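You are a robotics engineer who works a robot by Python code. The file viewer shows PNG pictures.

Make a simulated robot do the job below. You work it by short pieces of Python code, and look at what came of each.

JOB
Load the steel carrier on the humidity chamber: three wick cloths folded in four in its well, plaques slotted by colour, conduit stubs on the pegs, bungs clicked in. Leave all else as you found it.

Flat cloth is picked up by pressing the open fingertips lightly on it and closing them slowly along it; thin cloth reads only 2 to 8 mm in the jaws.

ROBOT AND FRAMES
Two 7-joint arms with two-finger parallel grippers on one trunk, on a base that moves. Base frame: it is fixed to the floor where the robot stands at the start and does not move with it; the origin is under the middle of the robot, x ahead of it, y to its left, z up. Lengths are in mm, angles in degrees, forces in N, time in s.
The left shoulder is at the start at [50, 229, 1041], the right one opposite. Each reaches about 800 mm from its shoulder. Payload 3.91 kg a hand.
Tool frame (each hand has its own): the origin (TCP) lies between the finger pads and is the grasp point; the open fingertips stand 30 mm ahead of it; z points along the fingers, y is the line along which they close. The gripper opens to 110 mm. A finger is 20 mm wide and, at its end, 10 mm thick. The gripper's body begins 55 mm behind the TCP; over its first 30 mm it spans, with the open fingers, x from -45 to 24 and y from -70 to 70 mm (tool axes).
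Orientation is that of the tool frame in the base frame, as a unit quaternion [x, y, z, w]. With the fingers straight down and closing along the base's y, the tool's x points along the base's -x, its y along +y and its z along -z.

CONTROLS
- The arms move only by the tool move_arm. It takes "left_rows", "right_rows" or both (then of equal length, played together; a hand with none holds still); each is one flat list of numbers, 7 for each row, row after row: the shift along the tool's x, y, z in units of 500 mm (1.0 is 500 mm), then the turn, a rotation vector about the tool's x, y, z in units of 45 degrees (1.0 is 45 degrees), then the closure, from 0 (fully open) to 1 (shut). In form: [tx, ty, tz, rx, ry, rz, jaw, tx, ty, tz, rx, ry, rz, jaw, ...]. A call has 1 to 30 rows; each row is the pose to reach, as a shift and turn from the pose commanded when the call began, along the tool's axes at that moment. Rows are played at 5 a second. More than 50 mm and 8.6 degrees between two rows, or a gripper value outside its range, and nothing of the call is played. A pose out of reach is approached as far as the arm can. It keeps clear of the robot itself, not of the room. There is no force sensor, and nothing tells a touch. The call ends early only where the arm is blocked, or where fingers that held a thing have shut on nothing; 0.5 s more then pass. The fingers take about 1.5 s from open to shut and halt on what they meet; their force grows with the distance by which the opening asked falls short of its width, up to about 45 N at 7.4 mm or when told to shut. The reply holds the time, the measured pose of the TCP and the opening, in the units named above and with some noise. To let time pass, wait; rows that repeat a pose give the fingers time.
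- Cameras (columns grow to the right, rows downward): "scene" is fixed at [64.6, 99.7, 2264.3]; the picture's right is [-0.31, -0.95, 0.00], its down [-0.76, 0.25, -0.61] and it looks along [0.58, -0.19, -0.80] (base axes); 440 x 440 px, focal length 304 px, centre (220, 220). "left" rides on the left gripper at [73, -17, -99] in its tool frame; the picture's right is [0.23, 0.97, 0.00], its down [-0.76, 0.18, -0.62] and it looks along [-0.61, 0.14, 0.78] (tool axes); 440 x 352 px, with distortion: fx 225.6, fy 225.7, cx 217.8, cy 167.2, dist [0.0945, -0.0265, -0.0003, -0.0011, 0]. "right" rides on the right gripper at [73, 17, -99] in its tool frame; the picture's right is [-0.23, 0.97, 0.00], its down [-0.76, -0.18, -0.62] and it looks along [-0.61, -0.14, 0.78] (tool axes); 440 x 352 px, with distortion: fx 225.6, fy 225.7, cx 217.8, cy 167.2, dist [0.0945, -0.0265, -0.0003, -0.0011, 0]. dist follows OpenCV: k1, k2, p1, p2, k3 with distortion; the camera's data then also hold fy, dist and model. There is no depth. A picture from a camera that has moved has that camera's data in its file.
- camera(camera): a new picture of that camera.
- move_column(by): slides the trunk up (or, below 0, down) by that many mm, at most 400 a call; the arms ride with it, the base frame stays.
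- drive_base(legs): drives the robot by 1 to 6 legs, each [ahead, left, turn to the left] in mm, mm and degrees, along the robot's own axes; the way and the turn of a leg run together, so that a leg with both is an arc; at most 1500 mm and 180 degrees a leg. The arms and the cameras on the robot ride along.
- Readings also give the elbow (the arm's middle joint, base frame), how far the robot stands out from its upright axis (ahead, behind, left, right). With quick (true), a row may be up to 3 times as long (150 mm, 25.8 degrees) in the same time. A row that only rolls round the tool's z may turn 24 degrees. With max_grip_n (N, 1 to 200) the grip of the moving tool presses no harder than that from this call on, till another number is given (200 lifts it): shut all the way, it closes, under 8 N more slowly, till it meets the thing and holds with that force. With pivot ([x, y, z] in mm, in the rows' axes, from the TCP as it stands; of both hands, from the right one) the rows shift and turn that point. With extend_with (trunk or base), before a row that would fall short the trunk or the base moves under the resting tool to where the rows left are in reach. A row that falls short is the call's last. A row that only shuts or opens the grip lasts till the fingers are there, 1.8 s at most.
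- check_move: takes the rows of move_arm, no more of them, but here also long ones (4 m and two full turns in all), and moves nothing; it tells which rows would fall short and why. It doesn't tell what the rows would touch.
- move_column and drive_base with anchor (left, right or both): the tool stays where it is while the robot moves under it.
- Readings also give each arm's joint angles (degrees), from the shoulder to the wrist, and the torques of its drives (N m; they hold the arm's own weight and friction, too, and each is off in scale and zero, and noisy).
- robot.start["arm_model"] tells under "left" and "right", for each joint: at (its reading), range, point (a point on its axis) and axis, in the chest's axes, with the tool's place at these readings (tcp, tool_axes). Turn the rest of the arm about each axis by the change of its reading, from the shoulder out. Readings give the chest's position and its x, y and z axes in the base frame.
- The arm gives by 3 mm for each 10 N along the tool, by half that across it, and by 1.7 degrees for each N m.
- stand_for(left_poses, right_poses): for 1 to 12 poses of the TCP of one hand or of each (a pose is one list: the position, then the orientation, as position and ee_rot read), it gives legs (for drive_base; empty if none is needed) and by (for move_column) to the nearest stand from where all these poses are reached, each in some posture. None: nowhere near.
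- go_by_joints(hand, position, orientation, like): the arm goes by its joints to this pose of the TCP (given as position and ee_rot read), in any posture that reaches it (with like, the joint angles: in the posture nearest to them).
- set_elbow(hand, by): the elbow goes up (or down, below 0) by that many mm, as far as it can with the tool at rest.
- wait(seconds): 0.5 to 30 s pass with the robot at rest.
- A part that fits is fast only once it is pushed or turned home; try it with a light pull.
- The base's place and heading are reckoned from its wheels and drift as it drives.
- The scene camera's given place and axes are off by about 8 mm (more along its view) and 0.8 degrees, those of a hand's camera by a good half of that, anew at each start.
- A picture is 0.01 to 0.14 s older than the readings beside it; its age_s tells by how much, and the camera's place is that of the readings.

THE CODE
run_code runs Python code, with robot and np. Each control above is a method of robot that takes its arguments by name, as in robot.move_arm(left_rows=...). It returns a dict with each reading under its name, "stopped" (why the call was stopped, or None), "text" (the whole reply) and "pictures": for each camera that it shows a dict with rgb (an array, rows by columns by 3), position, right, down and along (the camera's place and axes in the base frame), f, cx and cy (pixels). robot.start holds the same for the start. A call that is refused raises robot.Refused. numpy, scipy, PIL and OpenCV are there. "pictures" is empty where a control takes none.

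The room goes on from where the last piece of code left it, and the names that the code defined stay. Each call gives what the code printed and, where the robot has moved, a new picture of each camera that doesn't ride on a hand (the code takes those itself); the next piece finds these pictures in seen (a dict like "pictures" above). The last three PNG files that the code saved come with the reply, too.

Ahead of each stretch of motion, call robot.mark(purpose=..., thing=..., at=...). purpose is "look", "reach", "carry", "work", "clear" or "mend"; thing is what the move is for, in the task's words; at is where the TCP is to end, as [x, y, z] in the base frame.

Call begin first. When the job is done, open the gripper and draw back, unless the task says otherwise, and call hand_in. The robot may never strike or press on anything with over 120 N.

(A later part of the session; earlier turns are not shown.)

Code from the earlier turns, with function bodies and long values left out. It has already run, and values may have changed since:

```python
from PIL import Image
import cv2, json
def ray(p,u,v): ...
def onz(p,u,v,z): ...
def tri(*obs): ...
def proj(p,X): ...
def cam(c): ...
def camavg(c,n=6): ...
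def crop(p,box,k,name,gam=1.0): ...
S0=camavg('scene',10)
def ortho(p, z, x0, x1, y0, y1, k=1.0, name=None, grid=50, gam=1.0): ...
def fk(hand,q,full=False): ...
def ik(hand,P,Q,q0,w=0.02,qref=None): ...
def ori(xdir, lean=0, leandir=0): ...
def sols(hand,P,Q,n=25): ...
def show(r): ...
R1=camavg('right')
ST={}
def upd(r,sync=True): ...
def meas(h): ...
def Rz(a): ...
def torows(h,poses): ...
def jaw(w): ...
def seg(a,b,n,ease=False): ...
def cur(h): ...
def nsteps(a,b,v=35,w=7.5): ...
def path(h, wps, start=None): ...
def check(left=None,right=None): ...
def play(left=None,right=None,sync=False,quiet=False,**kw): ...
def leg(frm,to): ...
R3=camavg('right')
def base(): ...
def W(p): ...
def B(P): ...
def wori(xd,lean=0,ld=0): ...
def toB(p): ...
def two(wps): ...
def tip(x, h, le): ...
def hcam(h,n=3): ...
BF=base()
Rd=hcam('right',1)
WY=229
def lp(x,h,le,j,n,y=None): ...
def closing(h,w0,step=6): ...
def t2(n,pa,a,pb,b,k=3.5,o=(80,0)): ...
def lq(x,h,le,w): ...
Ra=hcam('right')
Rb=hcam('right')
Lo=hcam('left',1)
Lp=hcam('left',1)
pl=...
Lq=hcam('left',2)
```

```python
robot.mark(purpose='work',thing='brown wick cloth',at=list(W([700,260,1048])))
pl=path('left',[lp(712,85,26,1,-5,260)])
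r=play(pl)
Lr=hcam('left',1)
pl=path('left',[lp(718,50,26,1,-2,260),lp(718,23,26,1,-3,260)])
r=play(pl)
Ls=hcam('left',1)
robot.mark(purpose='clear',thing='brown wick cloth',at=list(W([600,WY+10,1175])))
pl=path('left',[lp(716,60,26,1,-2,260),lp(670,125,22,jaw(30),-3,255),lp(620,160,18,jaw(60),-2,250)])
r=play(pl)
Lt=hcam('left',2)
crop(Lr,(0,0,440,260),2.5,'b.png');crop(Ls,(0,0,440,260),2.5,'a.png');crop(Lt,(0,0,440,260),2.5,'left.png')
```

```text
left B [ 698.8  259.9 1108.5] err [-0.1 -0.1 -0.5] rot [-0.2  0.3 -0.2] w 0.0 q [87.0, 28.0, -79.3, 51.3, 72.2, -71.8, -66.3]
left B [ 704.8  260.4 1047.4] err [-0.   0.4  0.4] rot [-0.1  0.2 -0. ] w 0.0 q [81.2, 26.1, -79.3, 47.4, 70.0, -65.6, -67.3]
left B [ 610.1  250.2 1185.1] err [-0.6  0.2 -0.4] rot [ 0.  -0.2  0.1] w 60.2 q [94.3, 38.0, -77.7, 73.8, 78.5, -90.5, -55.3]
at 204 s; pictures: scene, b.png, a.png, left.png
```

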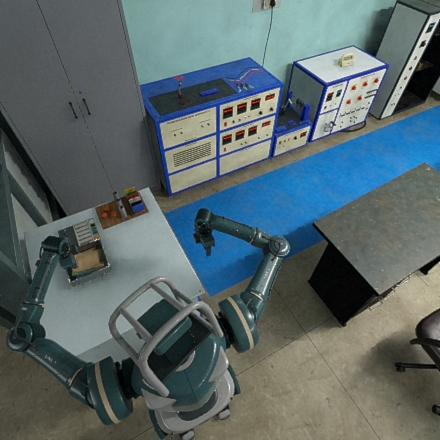

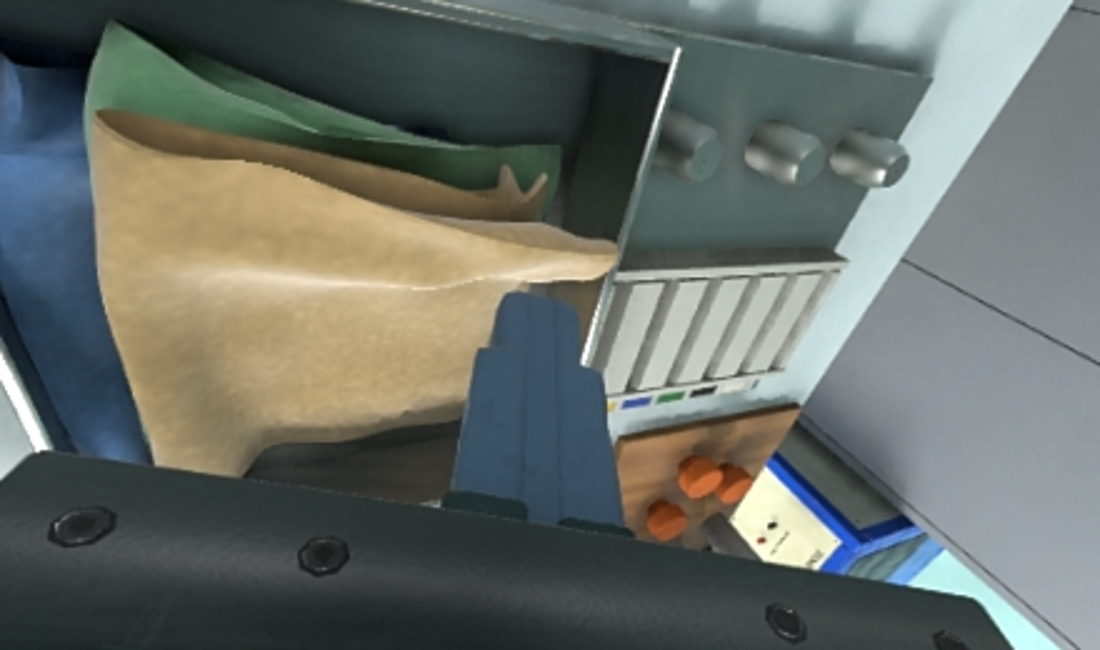

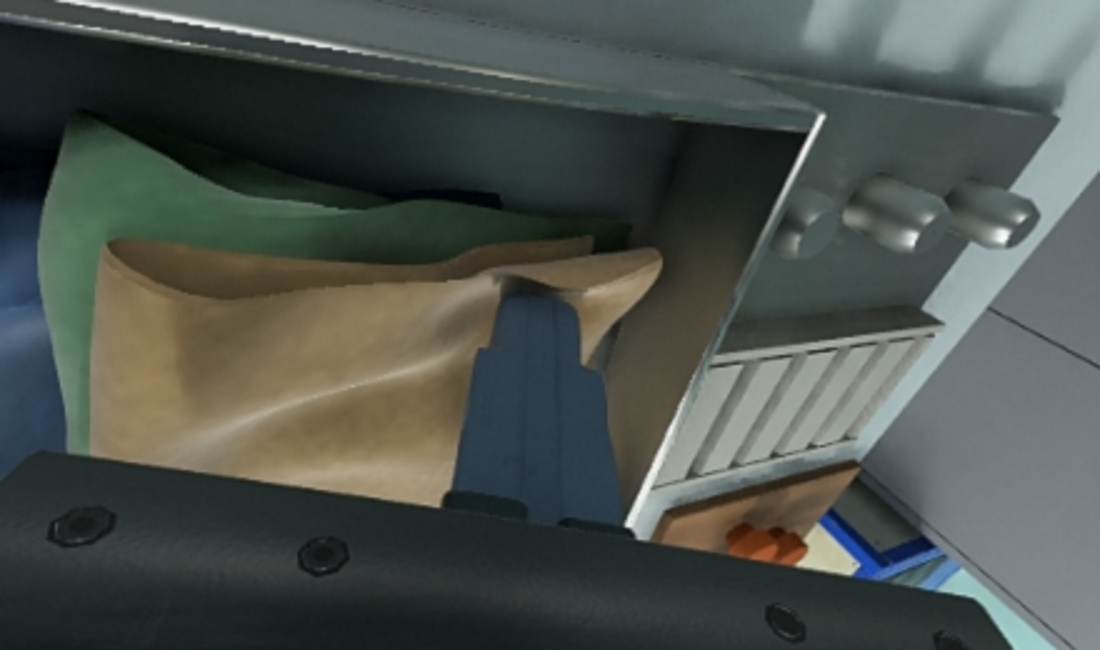

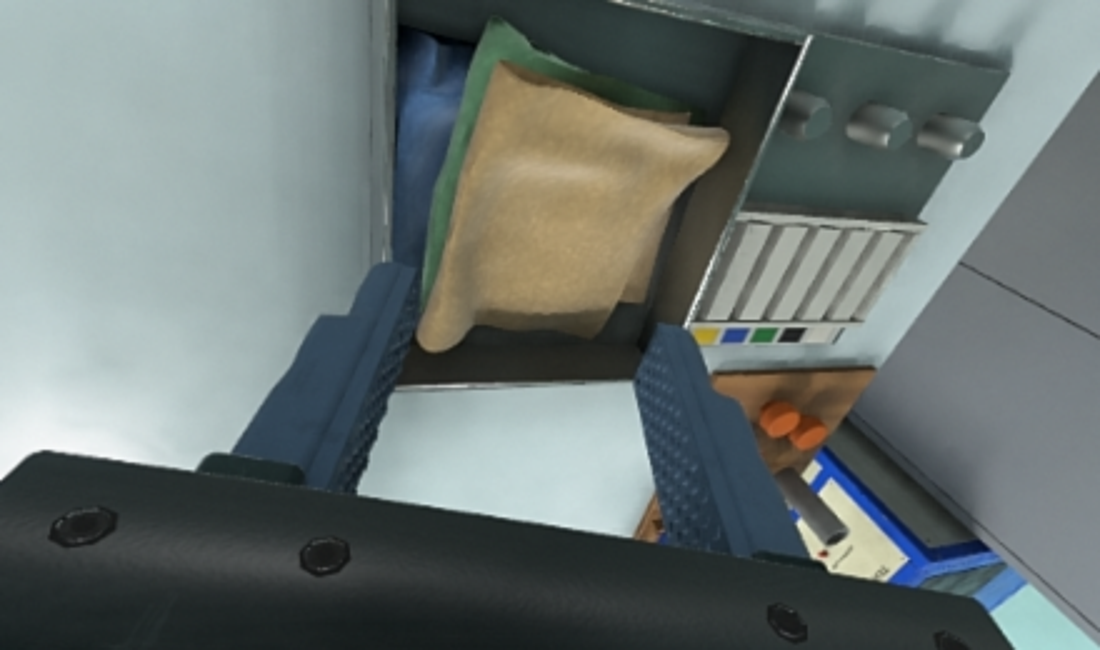

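```python
crop(Rd,(0,30,120,130),8,'a.png',0.8);crop(Lr,(220,10,400,230),5,'b.png',0.8)
X,e=tri((Rd,70/2.5,133/2.5),(Rb,35/2.5,98/2.5));print('handle',B(X),e)
X,e=tri((Rd,73/2.5,199/2.5),(Rb,27/2.5,157/2.5));print('window corner',B(X),e)
S=camavg('scene',4)
for n,u,v,z in (('blue mach FL',168,196,0),('blue mach FR',271,157,0),('cab corner',160,187,0),('cab L',66,216,0),('desk corner',313,223,750),('desk2',380,294,750),('desk foot',309,280,0),('desk foot2',343,326,0),('back R',148,187.3,997),('back L',24.3,232.5,997),('front R',203.7,292,997)):
    print(n,B(onz(S,u,v,z)))
crop(S,(40,40,300,260),4,'c.png',0.8)
```

```text
handle [ 966.  -219.8  519.1] [0.9, 0.9]
window corner [ 835.  -188.6  736.3] [0.2, 0.2]
blue mach FL [1823.3 -451.5    0. ]
blue mach FR [ 1848.  -1681.3     0. ]
cab corner [1975.6 -423.1    0. ]
cab L [2023.5  499.4    0. ]
desk corner [  527.7 -1021.4   750. ]
desk2 [  -10.5 -1047.    750. ]
desk foot [  444.7 -1143.3     0. ]
desk foot2 [   29.2 -1139.9     0. ]
back R [1038.5 -172.   997. ]
back L [1022.8  490.4  997. ]
front R [ 317.7 -184.9  997. ]
at 204 s; pictures: a.png, b.png, c.png
```

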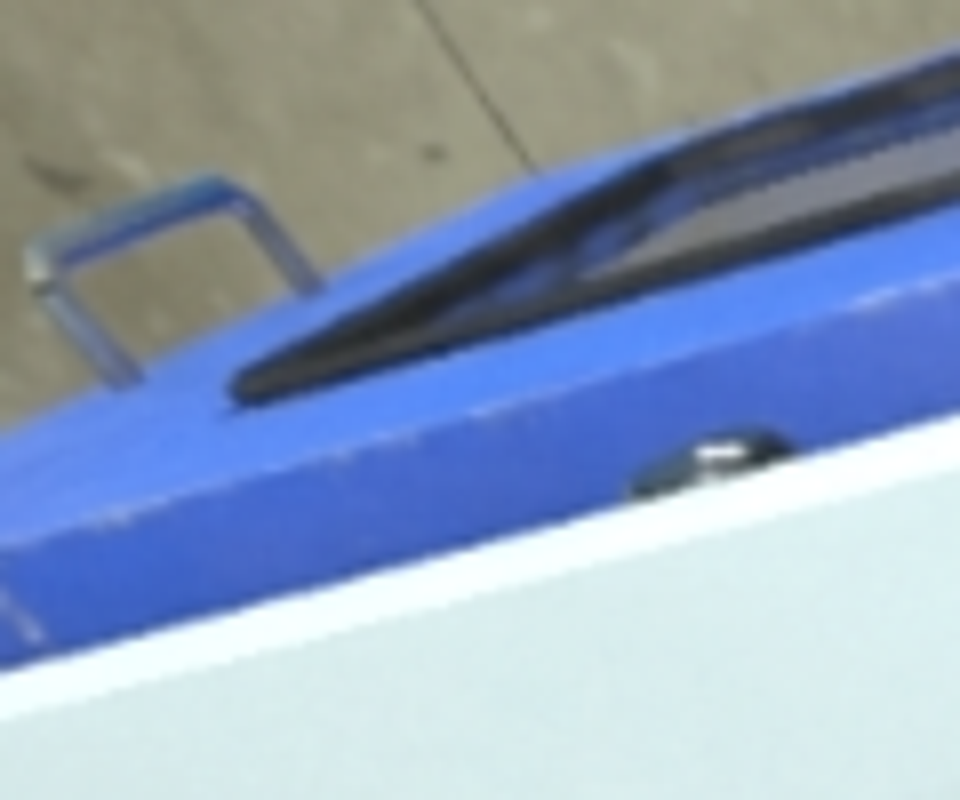

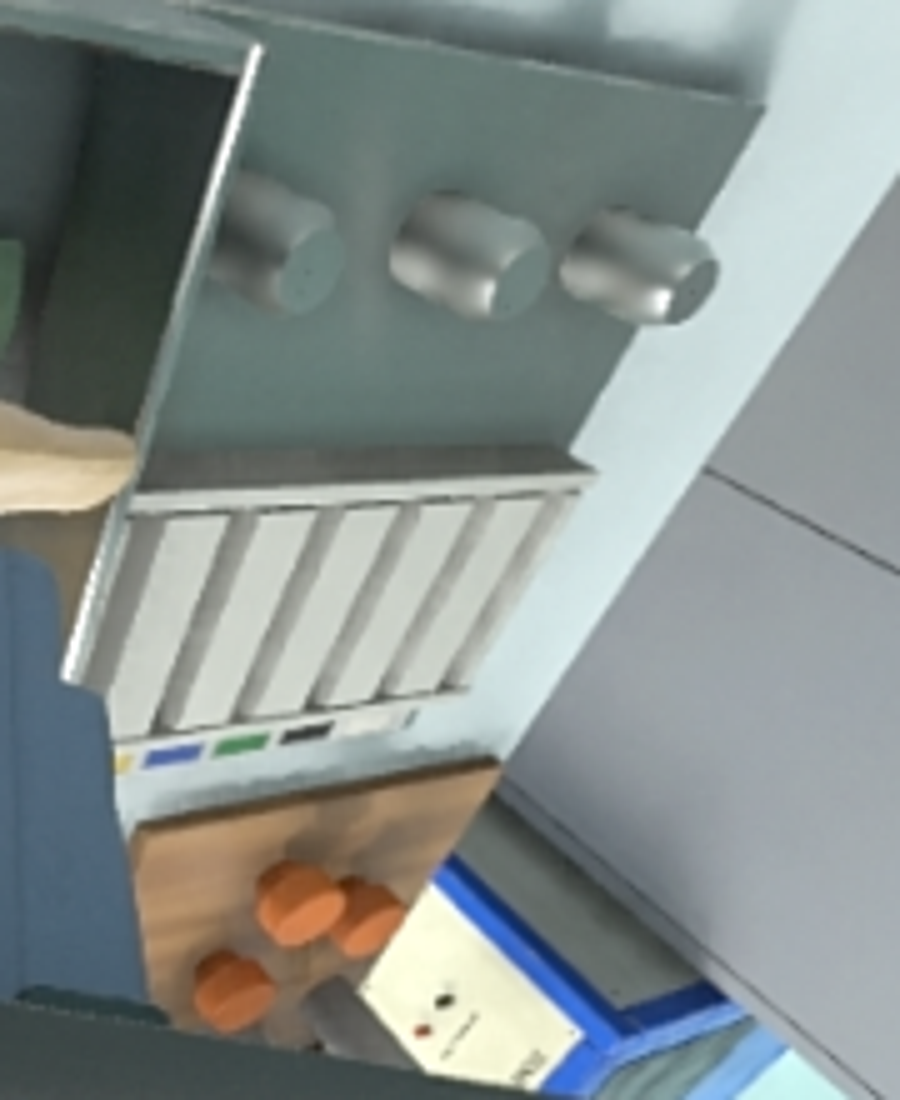

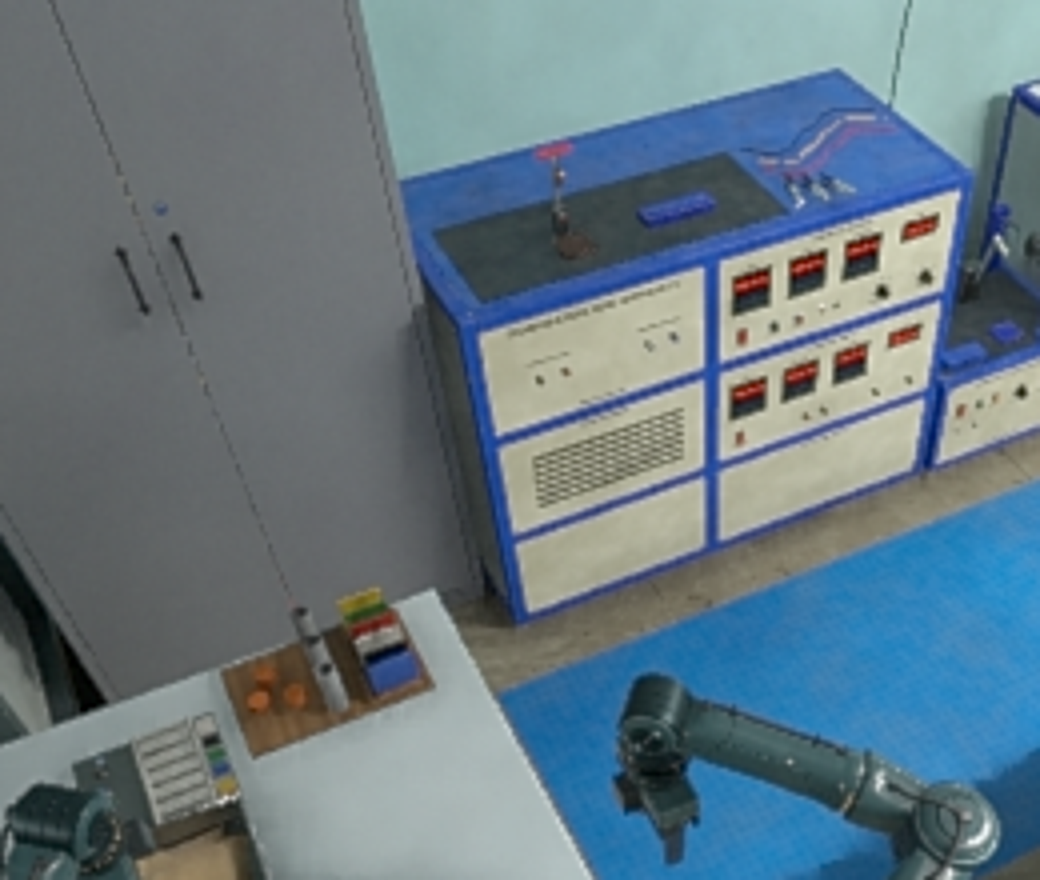

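```python
def arcpts(frm,l,n=20):
    out=[]
    for t in np.linspace(0,1,n):
        th=np.radians(l[2])*t
        V=np.eye(2)*t if abs(l[2])<1e-6 else np.array([[np.sin(th),-(1-np.cos(th))],[1-np.cos(th),np.sin(th)]])/np.radians(l[2])
        d=Rz(frm[2])[:2,:2]@V@np.array(l[:2]);out.append((frm[0]+d[0],frm[1]+d[1],frm[2]+l[2]*t))
    return out
def drect(p,x0,x1,y0,y1): return np.hypot(max(x0-p[0],0,p[0]-x1),max(y0-p[1],0,p[1]-y1))
wp=[(0,0,0),(230,-570,60),(1100,-570,115),(1365,-110,181.3)]
legs=[]
for a,b in zip(wp,wp[1:]):
    l=leg(a,b);legs.append(l);pts=arcpts(a,l)
    print(np.array(l),'chamber',min(drect(p,305,1040,-215,490) for p in pts[1:]),'handle',min(drect(p,940,1060,-245,0) for p in pts),'desk',min(drect(p,-100,540,-2000,-1020) for p in pts),'blue',min(drect(p,1800,2400,-1700,-430) for p in pts))
    print(np.array(pts[::4]).tolist())
```

```text
[ -89.9 -637.4   60. ] chamber 284.7080312518598 handle 780.848897034503 desk 450.0000000000001 blue 1570.0
[[0.0, 0.0, 0.0], [-4.034777444578933, -135.17386529089993, 12.631578947368421], [21.58806968469179, -267.95836360188366, 25.263157894736842], [75.62821021198707, -391.92576455269744, 37.89473684210526], [155.46971036914226, -501.0751490647716, 50.526315789473685]]
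[  39.4 -903.5   55. ] chamber 360.0347205478938 handle 327.4522866006588 desk 350.39552697790003 blue 700.0
[[230.0, -570.0, 60.0], [406.57806004221845, -640.3065253796682, 71.57894736842105], [593.6743752107965, -673.7398567957165, 83.15789473684211], [783.6737763894185, -668.9391952787711, 94.73684210526315], [968.8429334445098, -626.0999367097653, 106.3157894736842]]
[  18.7 -561.4   66.3] chamber 307.85223304276496 handle 275.8907299737841 desk 718.4010022264724 blue 479.74860561075167
[[1100.0, -570.0, 115.0], [1197.9259489636386, -504.2380052369803, 128.9578947368421], [1277.0980918157159, -416.7971496153043, 142.9157894736842], [1332.841035900156, -312.8411222747044, 156.87368421052633], [1361.8629649036448, -198.50889115610426, 170.83157894736843]]
at 204 s; pictures: none, as the robot has not moved
```

```python
wp=[(0,0,0),(160,-600,55),(1160,-600,115),(1375,-110,181.3)]
legs=[]
for a,b in zip(wp,wp[1:]):
    l=leg(a,b);legs.append(l);pts=arcpts(a,l)
    print(np.array(l),'chamber',min(drect(p,305,1040,-215,490) for p in pts[1:]),'handle',min(drect(p,940,1060,-245,0) for p in pts),'desk',min(drect(p,-100,540,-2000,-1020) for p in pts),'blue',min(drect(p,1800,2400,-1700,-430) for p in pts))
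robot.mark(purpose='reach',thing='plaques',at=list(W([950,180,1190])))
pl=seg(cur('left'),(W([420,130,1205]),wori(90),jaw(60)),7,True)
pr=seg(cur('right'),(W([440,-300,1195]),wori(-90),jaw(60)),7,True)
r=play(pl,pr)
BFA2=BF
r=upd(robot.drive_base(legs=legs));show(r)
BF=base();print(BF)
L10=hcam('left');R10=hcam('right')
crop(L10,(0,0,440,260),2.5,'left.png');crop(R10,(0,0,440,260),2.5,'right.png')
```

```text
[-140.5 -630.    55. ] chamber 311.5519758205446 handle 856.9859975518852 desk 420.0000000000001 blue 1640.0
[   91.3 -1043.2    60. ] chamber 403.26790102858405 handle 368.8156721182004 desk 291.84986931150644 blue 640.0000000000002
[  80.4 -560.4   66.3] chamber 335.0 handle 312.9941763802156 desk 748.8658090739622 blue 449.44312113412815
left B [ 419.4  129.7 1205.2] err [-0.6 -0.3  0.2] rot [-0.1 -0.2  0. ] w 60.2 q [102.5, 36.7, -81.2, 104.9, 104.1, -102.8, -19.4]
right B [ 440.7 -300.3 1195.3] err [ 0.7 -0.3  0.3] rot [0.3 0.  0. ] w 60.0 q [95.1, 59.1, -74.3, 101.9, 97.3, -108.9, -45.5]
stopped None
time_s 226.2
left_position [1248.6, 6.4, 1205.1]
left_ee_rot [0.779, -0.627, -0.002, -0.001]
left_gripper_width 60.2
left_joint angles [102.4, 36.7, -81.1, 104.7, 104.1, -102.8, -19.6]
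right_position [1137.0, 422.3, 1195.3]
right_ee_rot [0.627, 0.779, -0.001, 0.001]
right_gripper_width 60.0
right_joint angles [95.1, 59.1, -74.3, 102.0, 97.3, -108.9, -45.4]
robot x, y, heading [1632.1, 220.1, -167.9]
chest position [1631.1, 223.1, 1264.0]
stands out [500.0, 300.0, 460.0, 550.0]
trunk travel left (down, up) [-484.0, 19.0]
(array([1631.1,  223.1,    0. ]), -167.65514071071587)
at 226 s; pictures: scene, left.png, right.png
```

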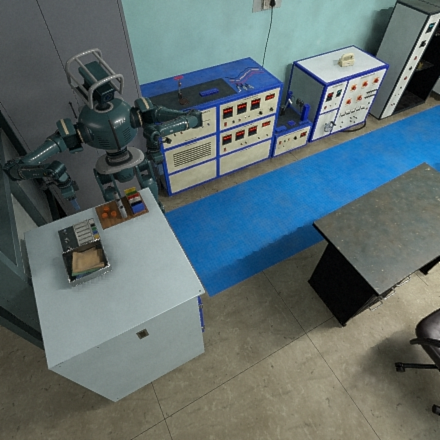

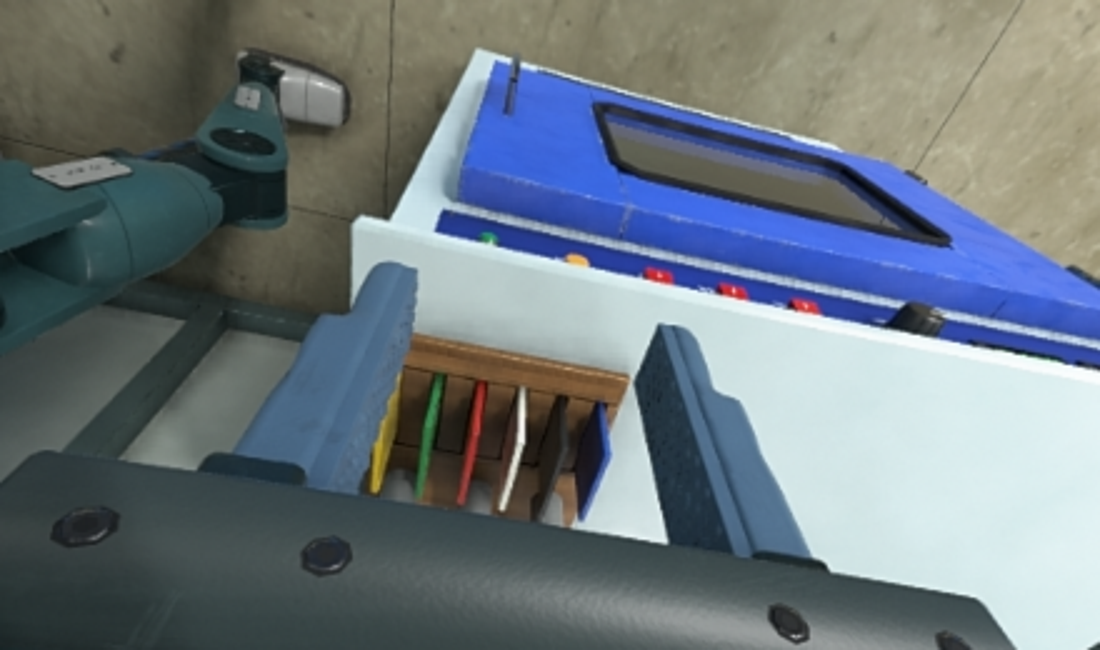

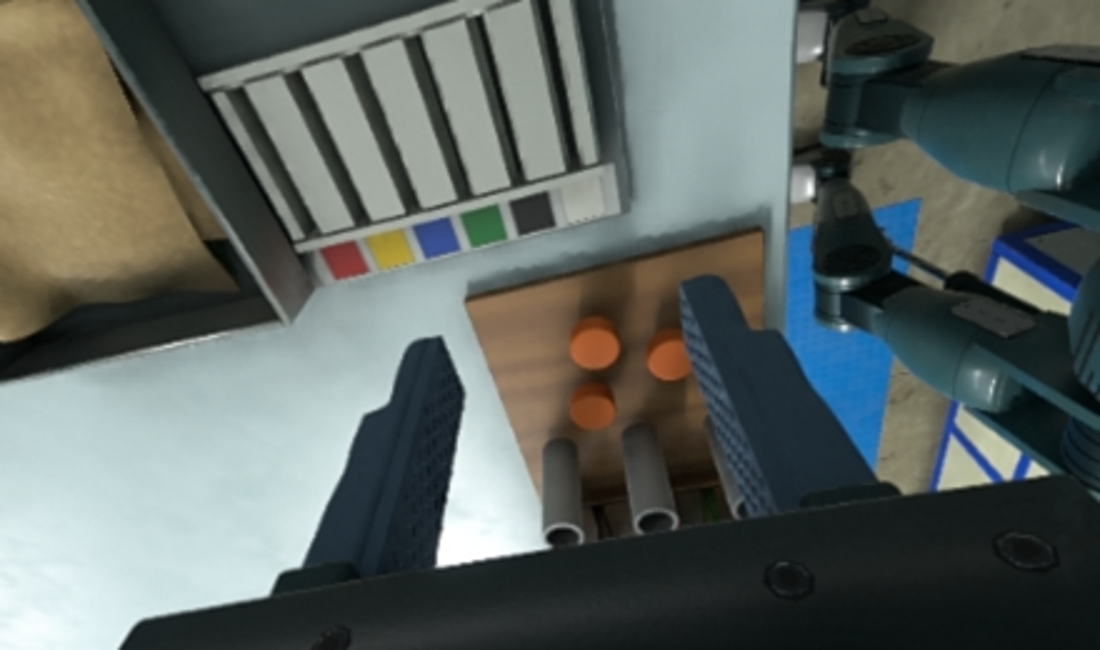

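```python
L10=hcam('left',6);R10=hcam('right',6)
print(B(ST['right_elbow']),B(ST['left_elbow']))
ortho(toB(R10),1027,300,640,-400,-80,3,'a.png',25,0.8);ortho(toB(L10),1075,300,560,-150,110,3.5,'b.png',25,0.8)
crop(camavg('scene',4),(0,100,200,300),5,'c.png',0.7)
```

```text
[ 224.4 -485.1 1285. ] [ 303.2  398.4 1323. ]
at 226 s; pictures: a.png, b.png, c.png
```

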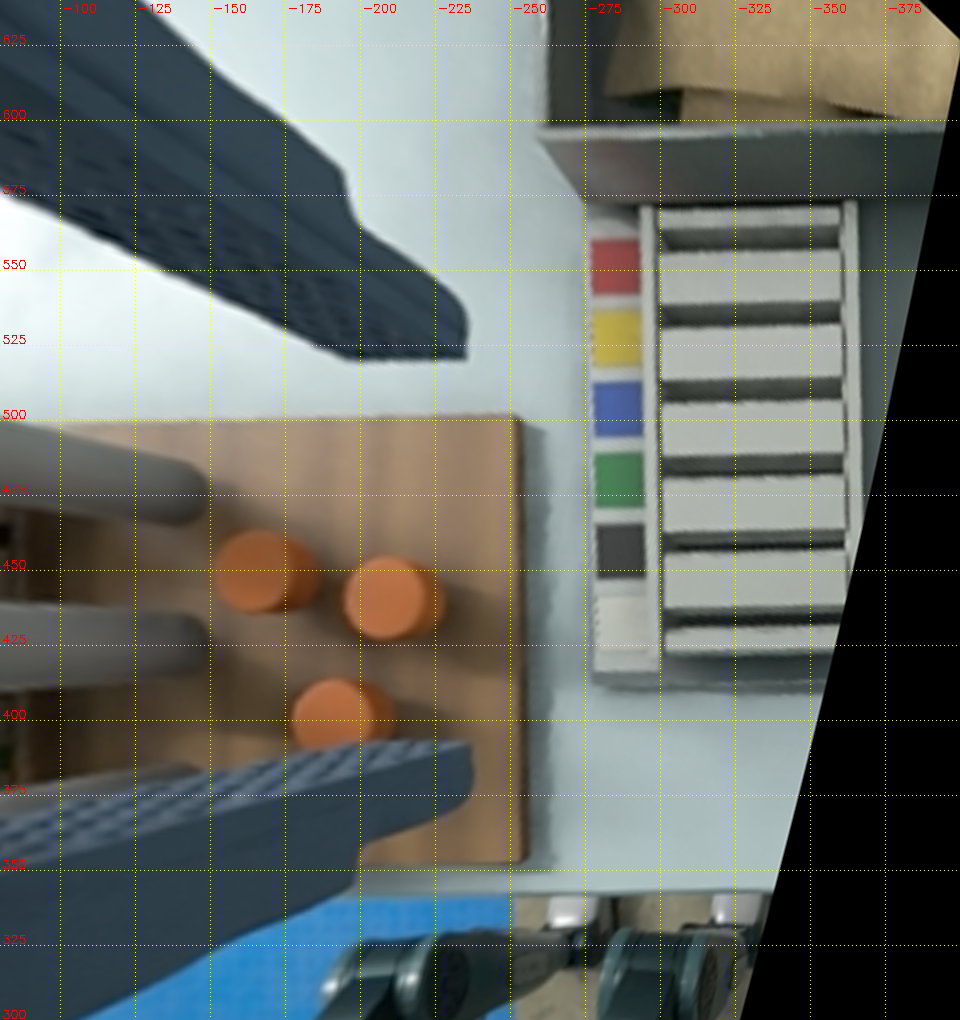

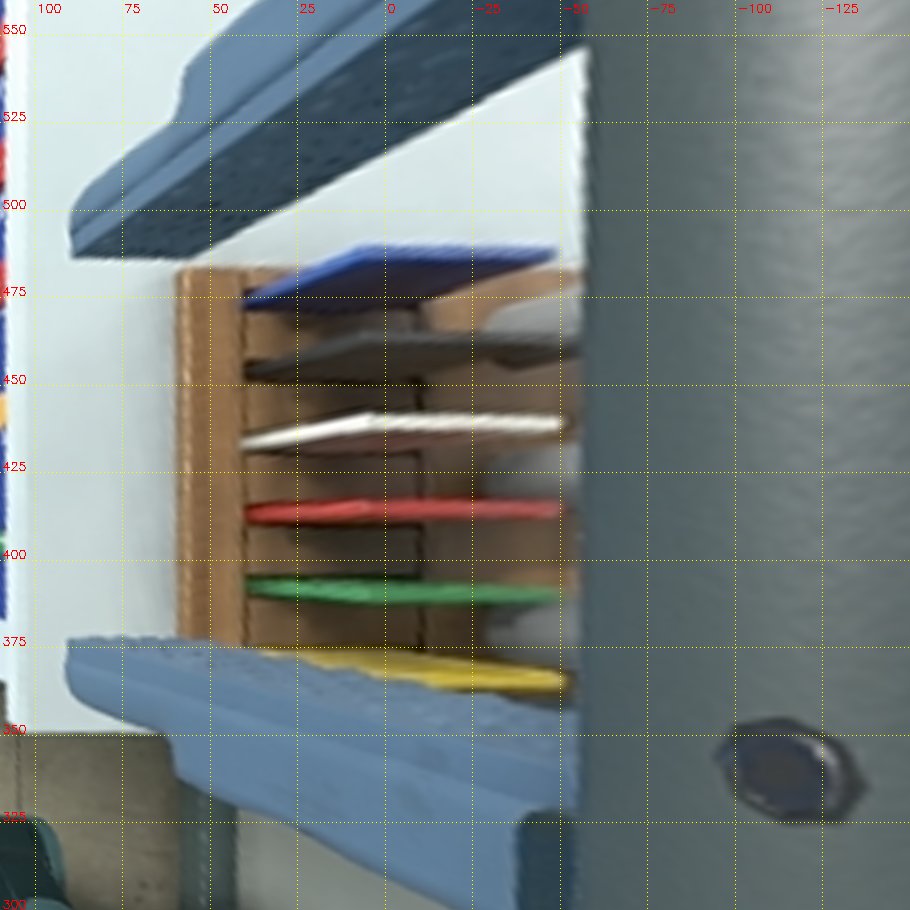

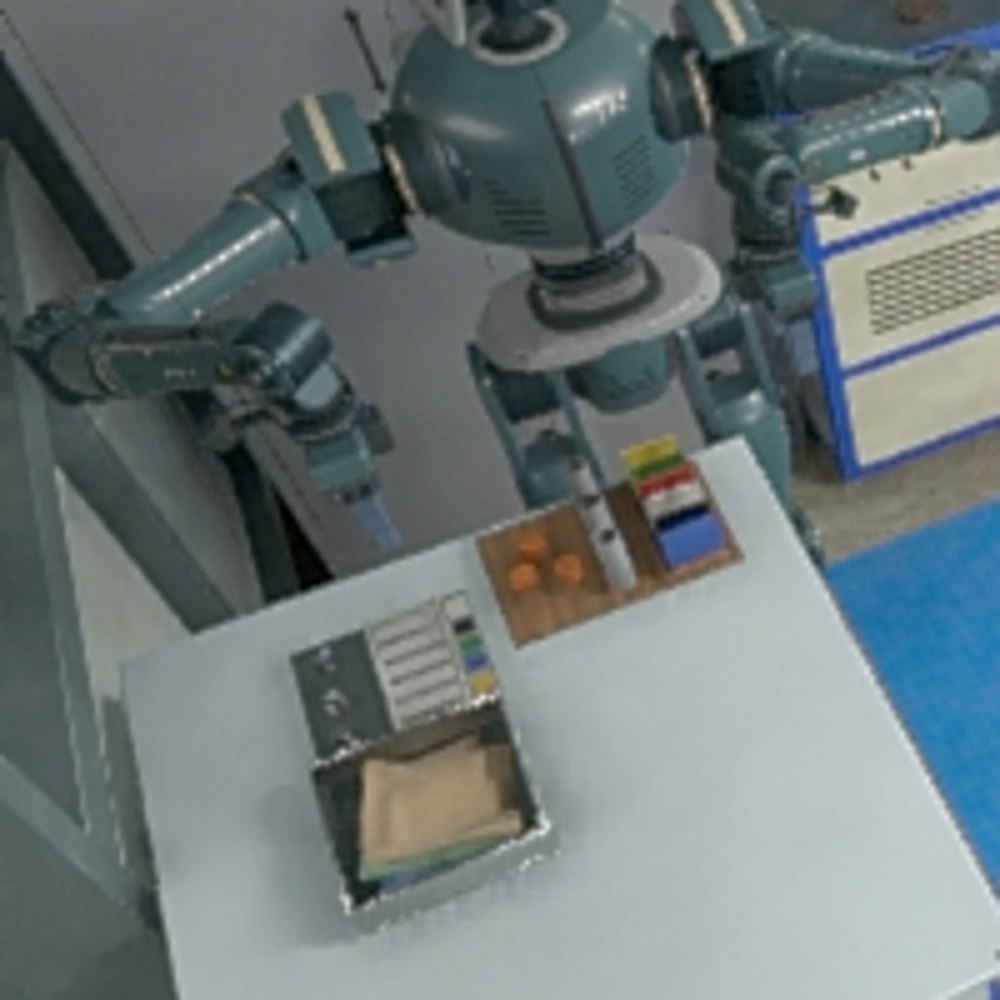

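```python
print('rail',B(onz(L10,120/2.5,290/2.5,30)),B(onz(L10,300/2.5,320/2.5,30)))
robot.mark(purpose='reach',thing='white plaque',at=list(W([440,-22,1090])))
pl=seg(cur('left'),(W([370,290,1180]),wori(90),jaw(60)),6,True)
pr=seg(cur('right'),(W([440,-150,1180]),wori(-90),jaw(36)),6,True)
r=play(pl,pr)
R11=hcam('right',6)
crop(R11,(100,0,400,220),3.6,'right.png',0.8)
crop(R10,(60,0,360,230),3.6,'a.png',0.8)
crop(L10,(130,110,280,220),7,'b.png',0.8)
```

```text
rail [-418.4 -642.4   30. ] [ -23.7 -625.4   30. ]
left B [ 369.5  289.9 1180.1] err [-0.5 -0.1  0.1] rot [ 0.3  0.2 -0. ] w 60.2 q [99.1, 68.5, -79.3, 119.5, 102.7, -104.6, -37.0]
right B [ 439.7 -149.8 1179.8] err [-0.3  0.2 -0.2] rot [ 0.2  0.  -0.2] w 36.0 q [95.3, 38.2, -77.4, 102.8, 97.8, -104.6, -23.8]
at 228 s; pictures: scene, right.png, a.png, b.png
```

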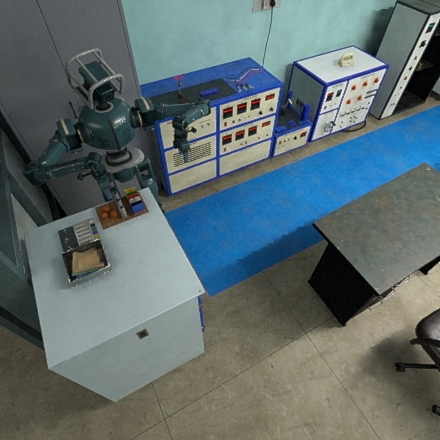

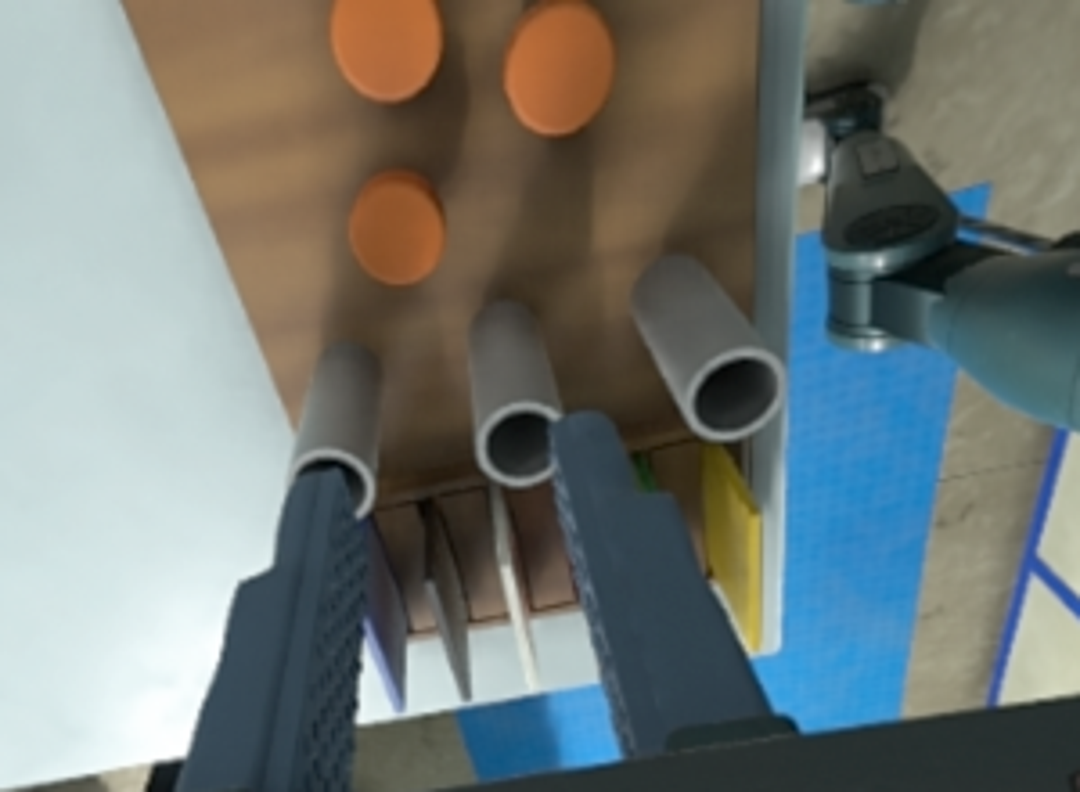

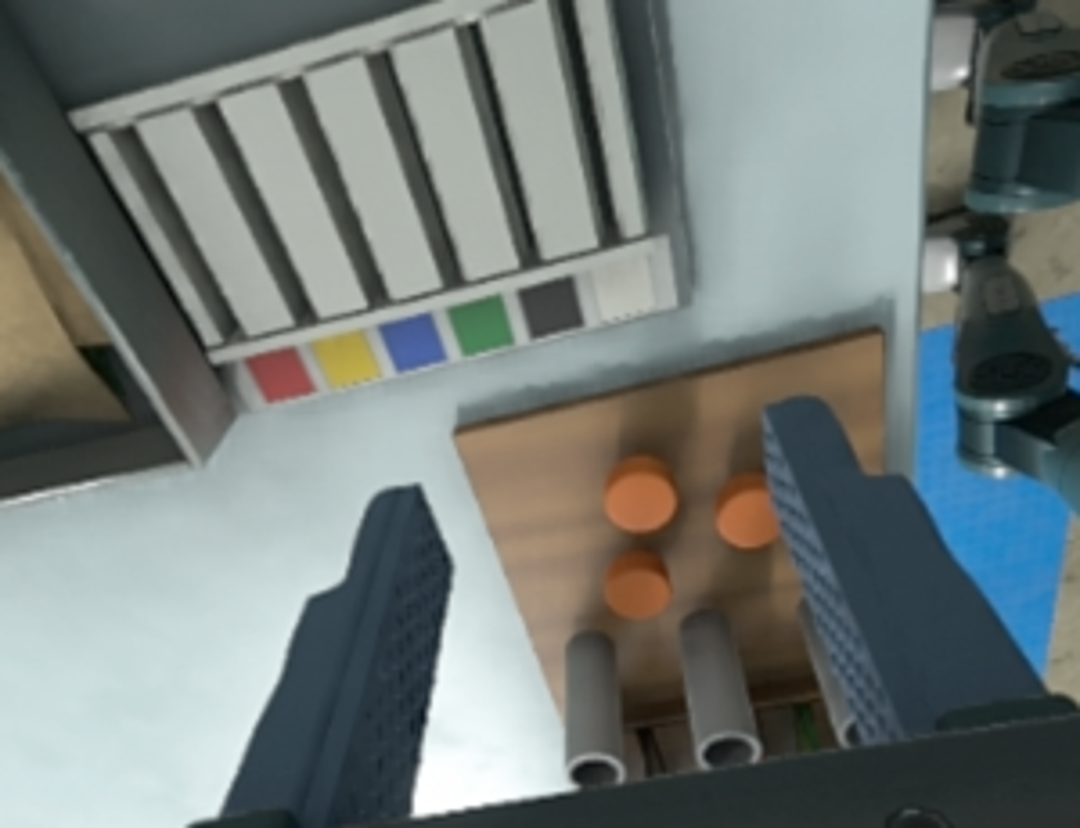

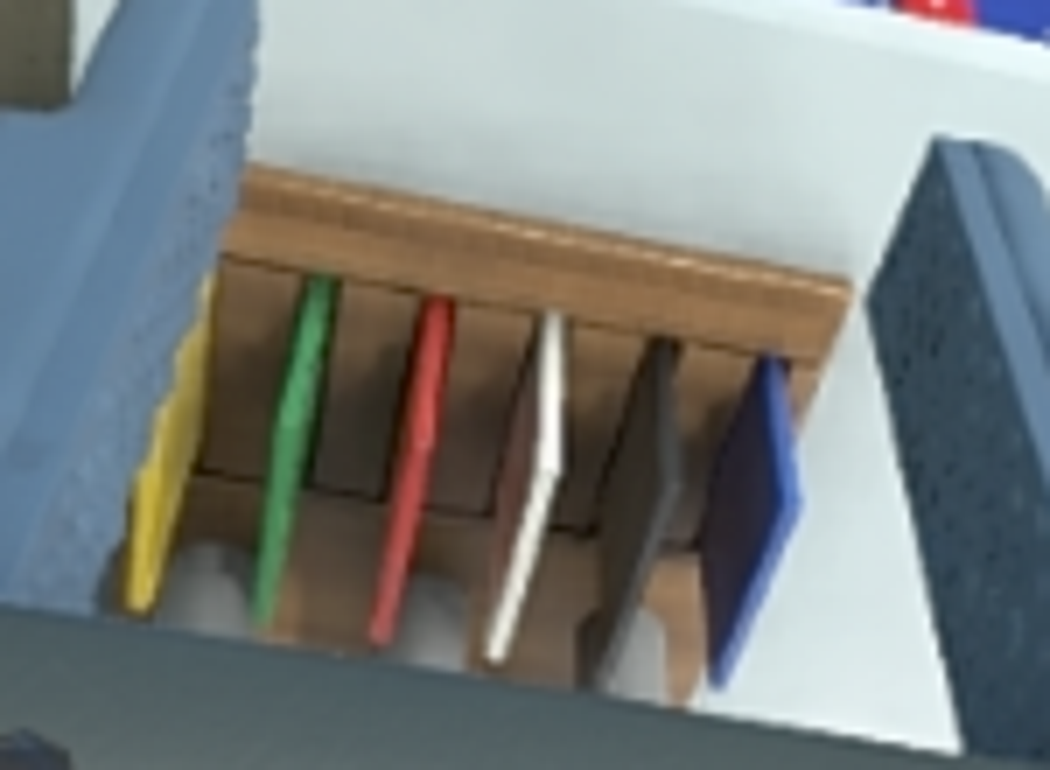

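```python
def P2(p,a,k,o): return (p,o[0]+a[0]/k,o[1]+a[1]/k)
r10=lambda a:P2(R10,a,3.6,(60,0)); r11=lambda a:P2(R11,a,3.6,(100,0)); l10=lambda a:P2(L10,a,7,(130,110))
for n,obs in (('bung A',(r10((640,503)),r11((386,41)))),('bung B',(r10((748,518)),r11((560,72)))),('bung C',(r10((637,591)),r11((397,233)))),
 ('stub far',(r10((595,769)),r11((332,487)))),('stub mid',(r10((729,750)),r11((521,443)))),
 ('white top R',(r11((505,560)),l10((495,660)))),('white top L',(r11((533,690)),l10((550,470)))),
 ('yellow top R',(r11((752,515)),l10((137,608)))),('black top L',(r11((467,698)),l10((672,490)))),('blue top L',(r11((401,707)),l10((793,510))))):
    X,e=tri(*obs);print(n,B(X),e)
crop(Ra,(0,130,200,352),4,'a.png',0.6);crop(S0,(0,80,110,380),3.5,'b.png',0.6);crop(L10,(0,80,200,240),5,'c.png',0.6)
```

```text
bung A [ 441.9 -206.  1024.9] [1.4, 1.4]
bung B [ 401.1 -189.4 1024.7] [0.4, 0.4]
bung C [ 450.6 -162.6 1023.5] [1.3, 1.3]
stub far [ 480.7 -114.3 1074.8] [1.7, 1.7]
stub mid [ 425.7 -116.3 1076.4] [1.7, 1.7]
white top R [ 440.6  -66.9 1060.8] [1.6, 1.6]
white top L [ 440.7   -7.  1062.2] [1.8, 1.8]
yellow top R [ 362.6  -66.9 1061.5] [0.9, 0.9]
black top L [ 466.    -7.2 1061.3] [2.2, 2.2]
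blue top L [ 491.8   -7.3 1060.6] [2.4, 2.4]
at 228 s; pictures: a.png, b.png, c.png
```

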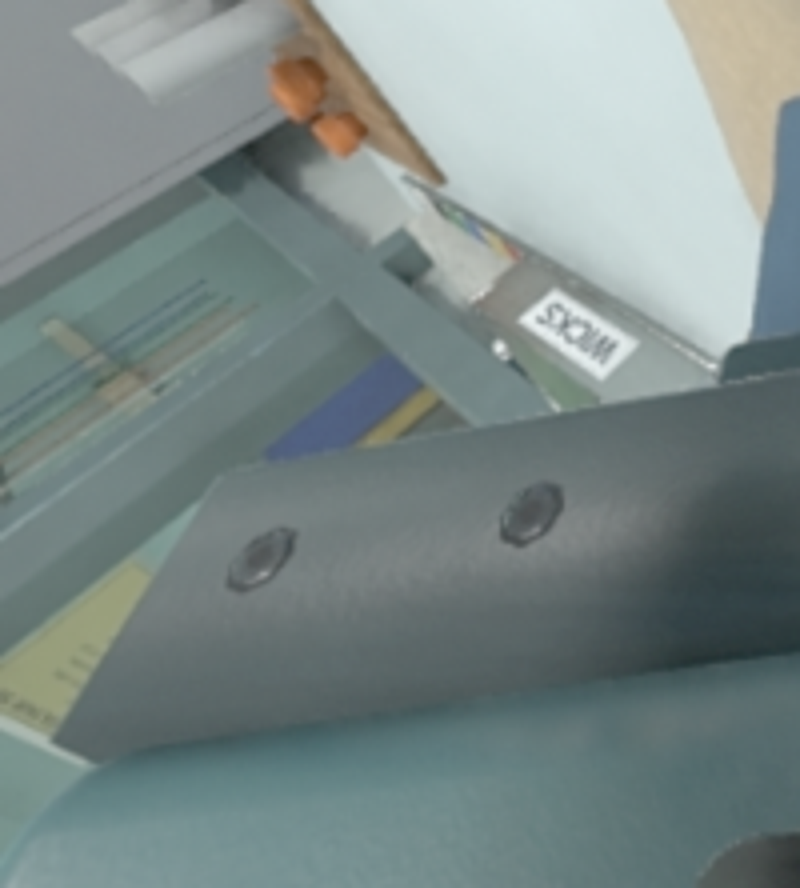

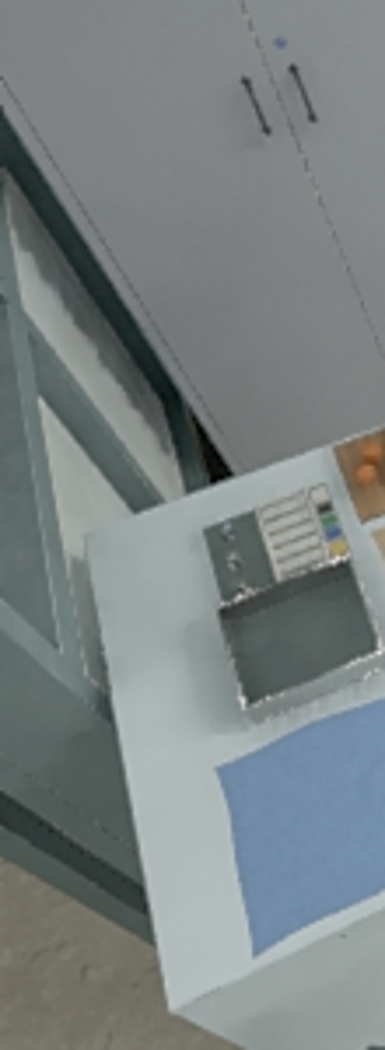

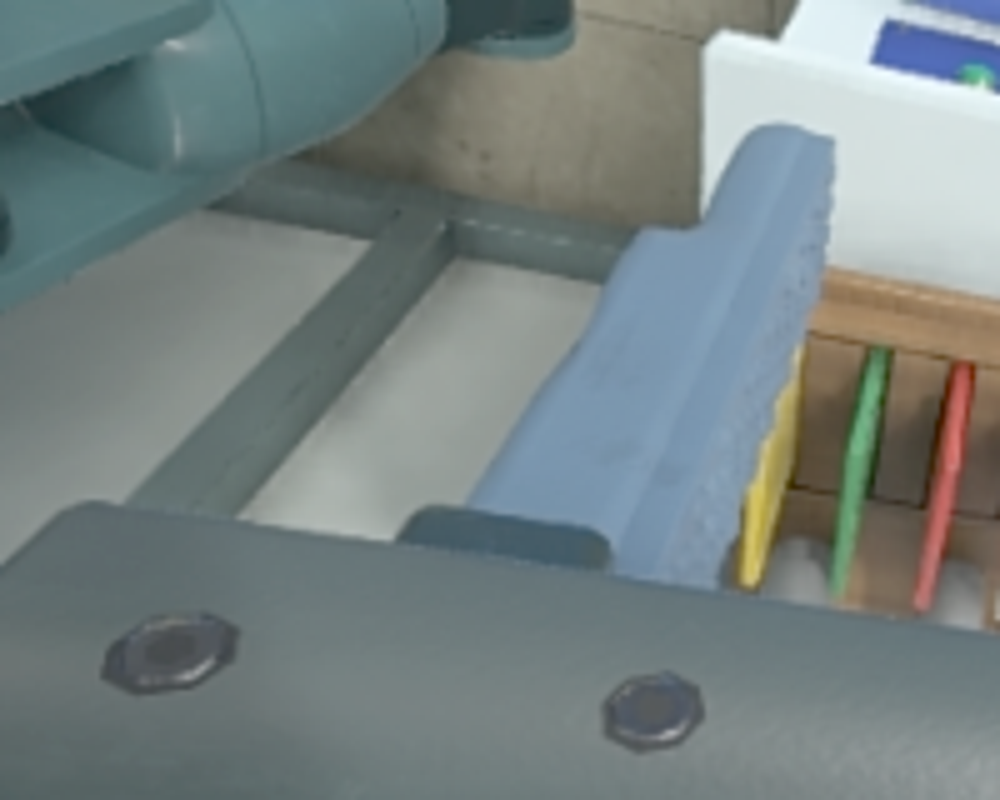

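```python
print('rail floor edge',[B(onz(L10,u/5,80+v/5,0)) for u,v in ((310,160),(450,195),(635,230))])
pr=path('right',[(W([440.5,-60,1140]),None,jaw(16),-4),(W([440.5,-37,1108]),None,jaw(13),-3)])
r=play(None,pr)
R12=hcam('right',6)
crop(R12,(120,0,340,220),5,'right.png',0.8)
```

```text
rail floor edge [array([-355.2, -614.7,    0. ]), array([-205.1, -623.6,    0. ]), array([   8.8, -619.8,   -0. ])]
right B [ 440.7  -37.4 1108.1] err [ 0.2 -0.4  0.1] rot [-0.1 -0.2 -0.2] w 12.9 q [90.4, 20.9, -83.9, 96.3, 91.2, -96.1, -14.4]
at 230 s; pictures: scene, right.png
```

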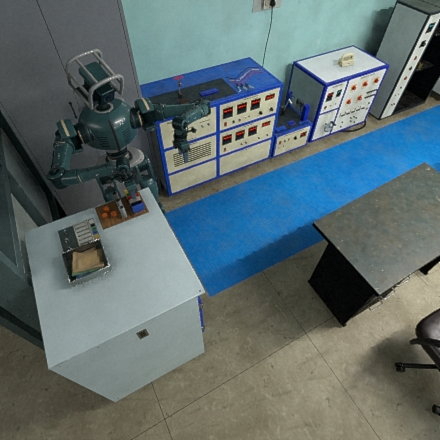

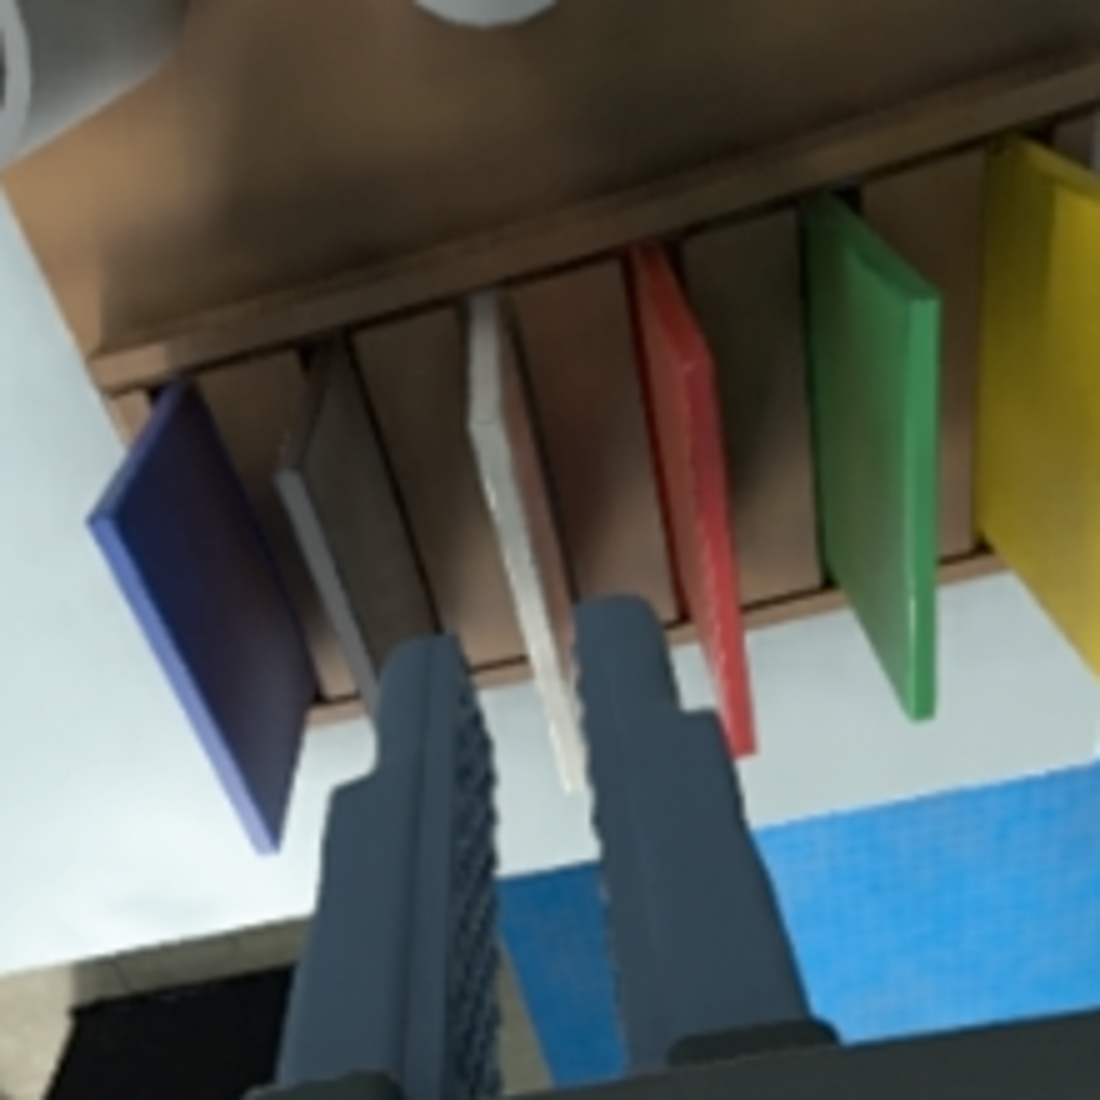

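```python
def zoom(p,c,r=14,k=12,gam=0.7):
    a=p['rgb'];u,v=int(round(c[0])),int(round(c[1]))
    im=Image.fromarray((255*(a/255.)**gam).astype(np.uint8)).crop((u-r,v-r,u+r,v+r)).resize((2*r*k,2*r*k),Image.BICUBIC)
    q=np.array(im)
    for t in range(-r,r):
        if (u+t)%5==0: q[::6,(t+r)*k]=(255,255,0);cv2.putText(q,str(u+t),((t+r)*k+1,10),0,0.33,(255,0,0),1)
        if (v+t)%5==0: q[(t+r)*k,::6]=(255,255,0);cv2.putText(q,str(v+t),(1,(t+r)*k-1),0,0.33,(255,0,0),1)
    return q
def sheet(items,name,cols=3,**kw):
    t=[zoom(p,c,**kw) for p,c in items]
    while len(t)%cols: t.append(np.zeros_like(t[0]))
    Image.fromarray(np.vstack([np.hstack(t[i:i+cols]) for i in range(0,len(t),cols)])).save(name)
sheet([(R3,(144,153)),(R3,(318,115)),(R10,(178,145)),(R10,(275,122)),(R11,(194,138)),(R11,(256,124)),(R12,(210,134)),(R12,(238,128)),(R1,(144,153))],'a.png',r=18,k=10)
sheet([(R12,(141,104)),(R12,(178,95)),(R12,(217,85)),(R12,(259,74)),(R12,(305,60)),(R12,(173,169)),(R12,(235,157)),(R12,(269,150)),(R12,(305,142))],'b.png',r=10,k=18)
sheet([(R11,(211,196)),(R11,(230,193)),(R11,(248,191)),(R11,(240,156)),(R11,(221,162)),(R11,(309,143)),(R11,(309,180))],'c.png',r=10,k=18)
```

```text
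at 230 s; pictures: a.png, b.png, c.png
```

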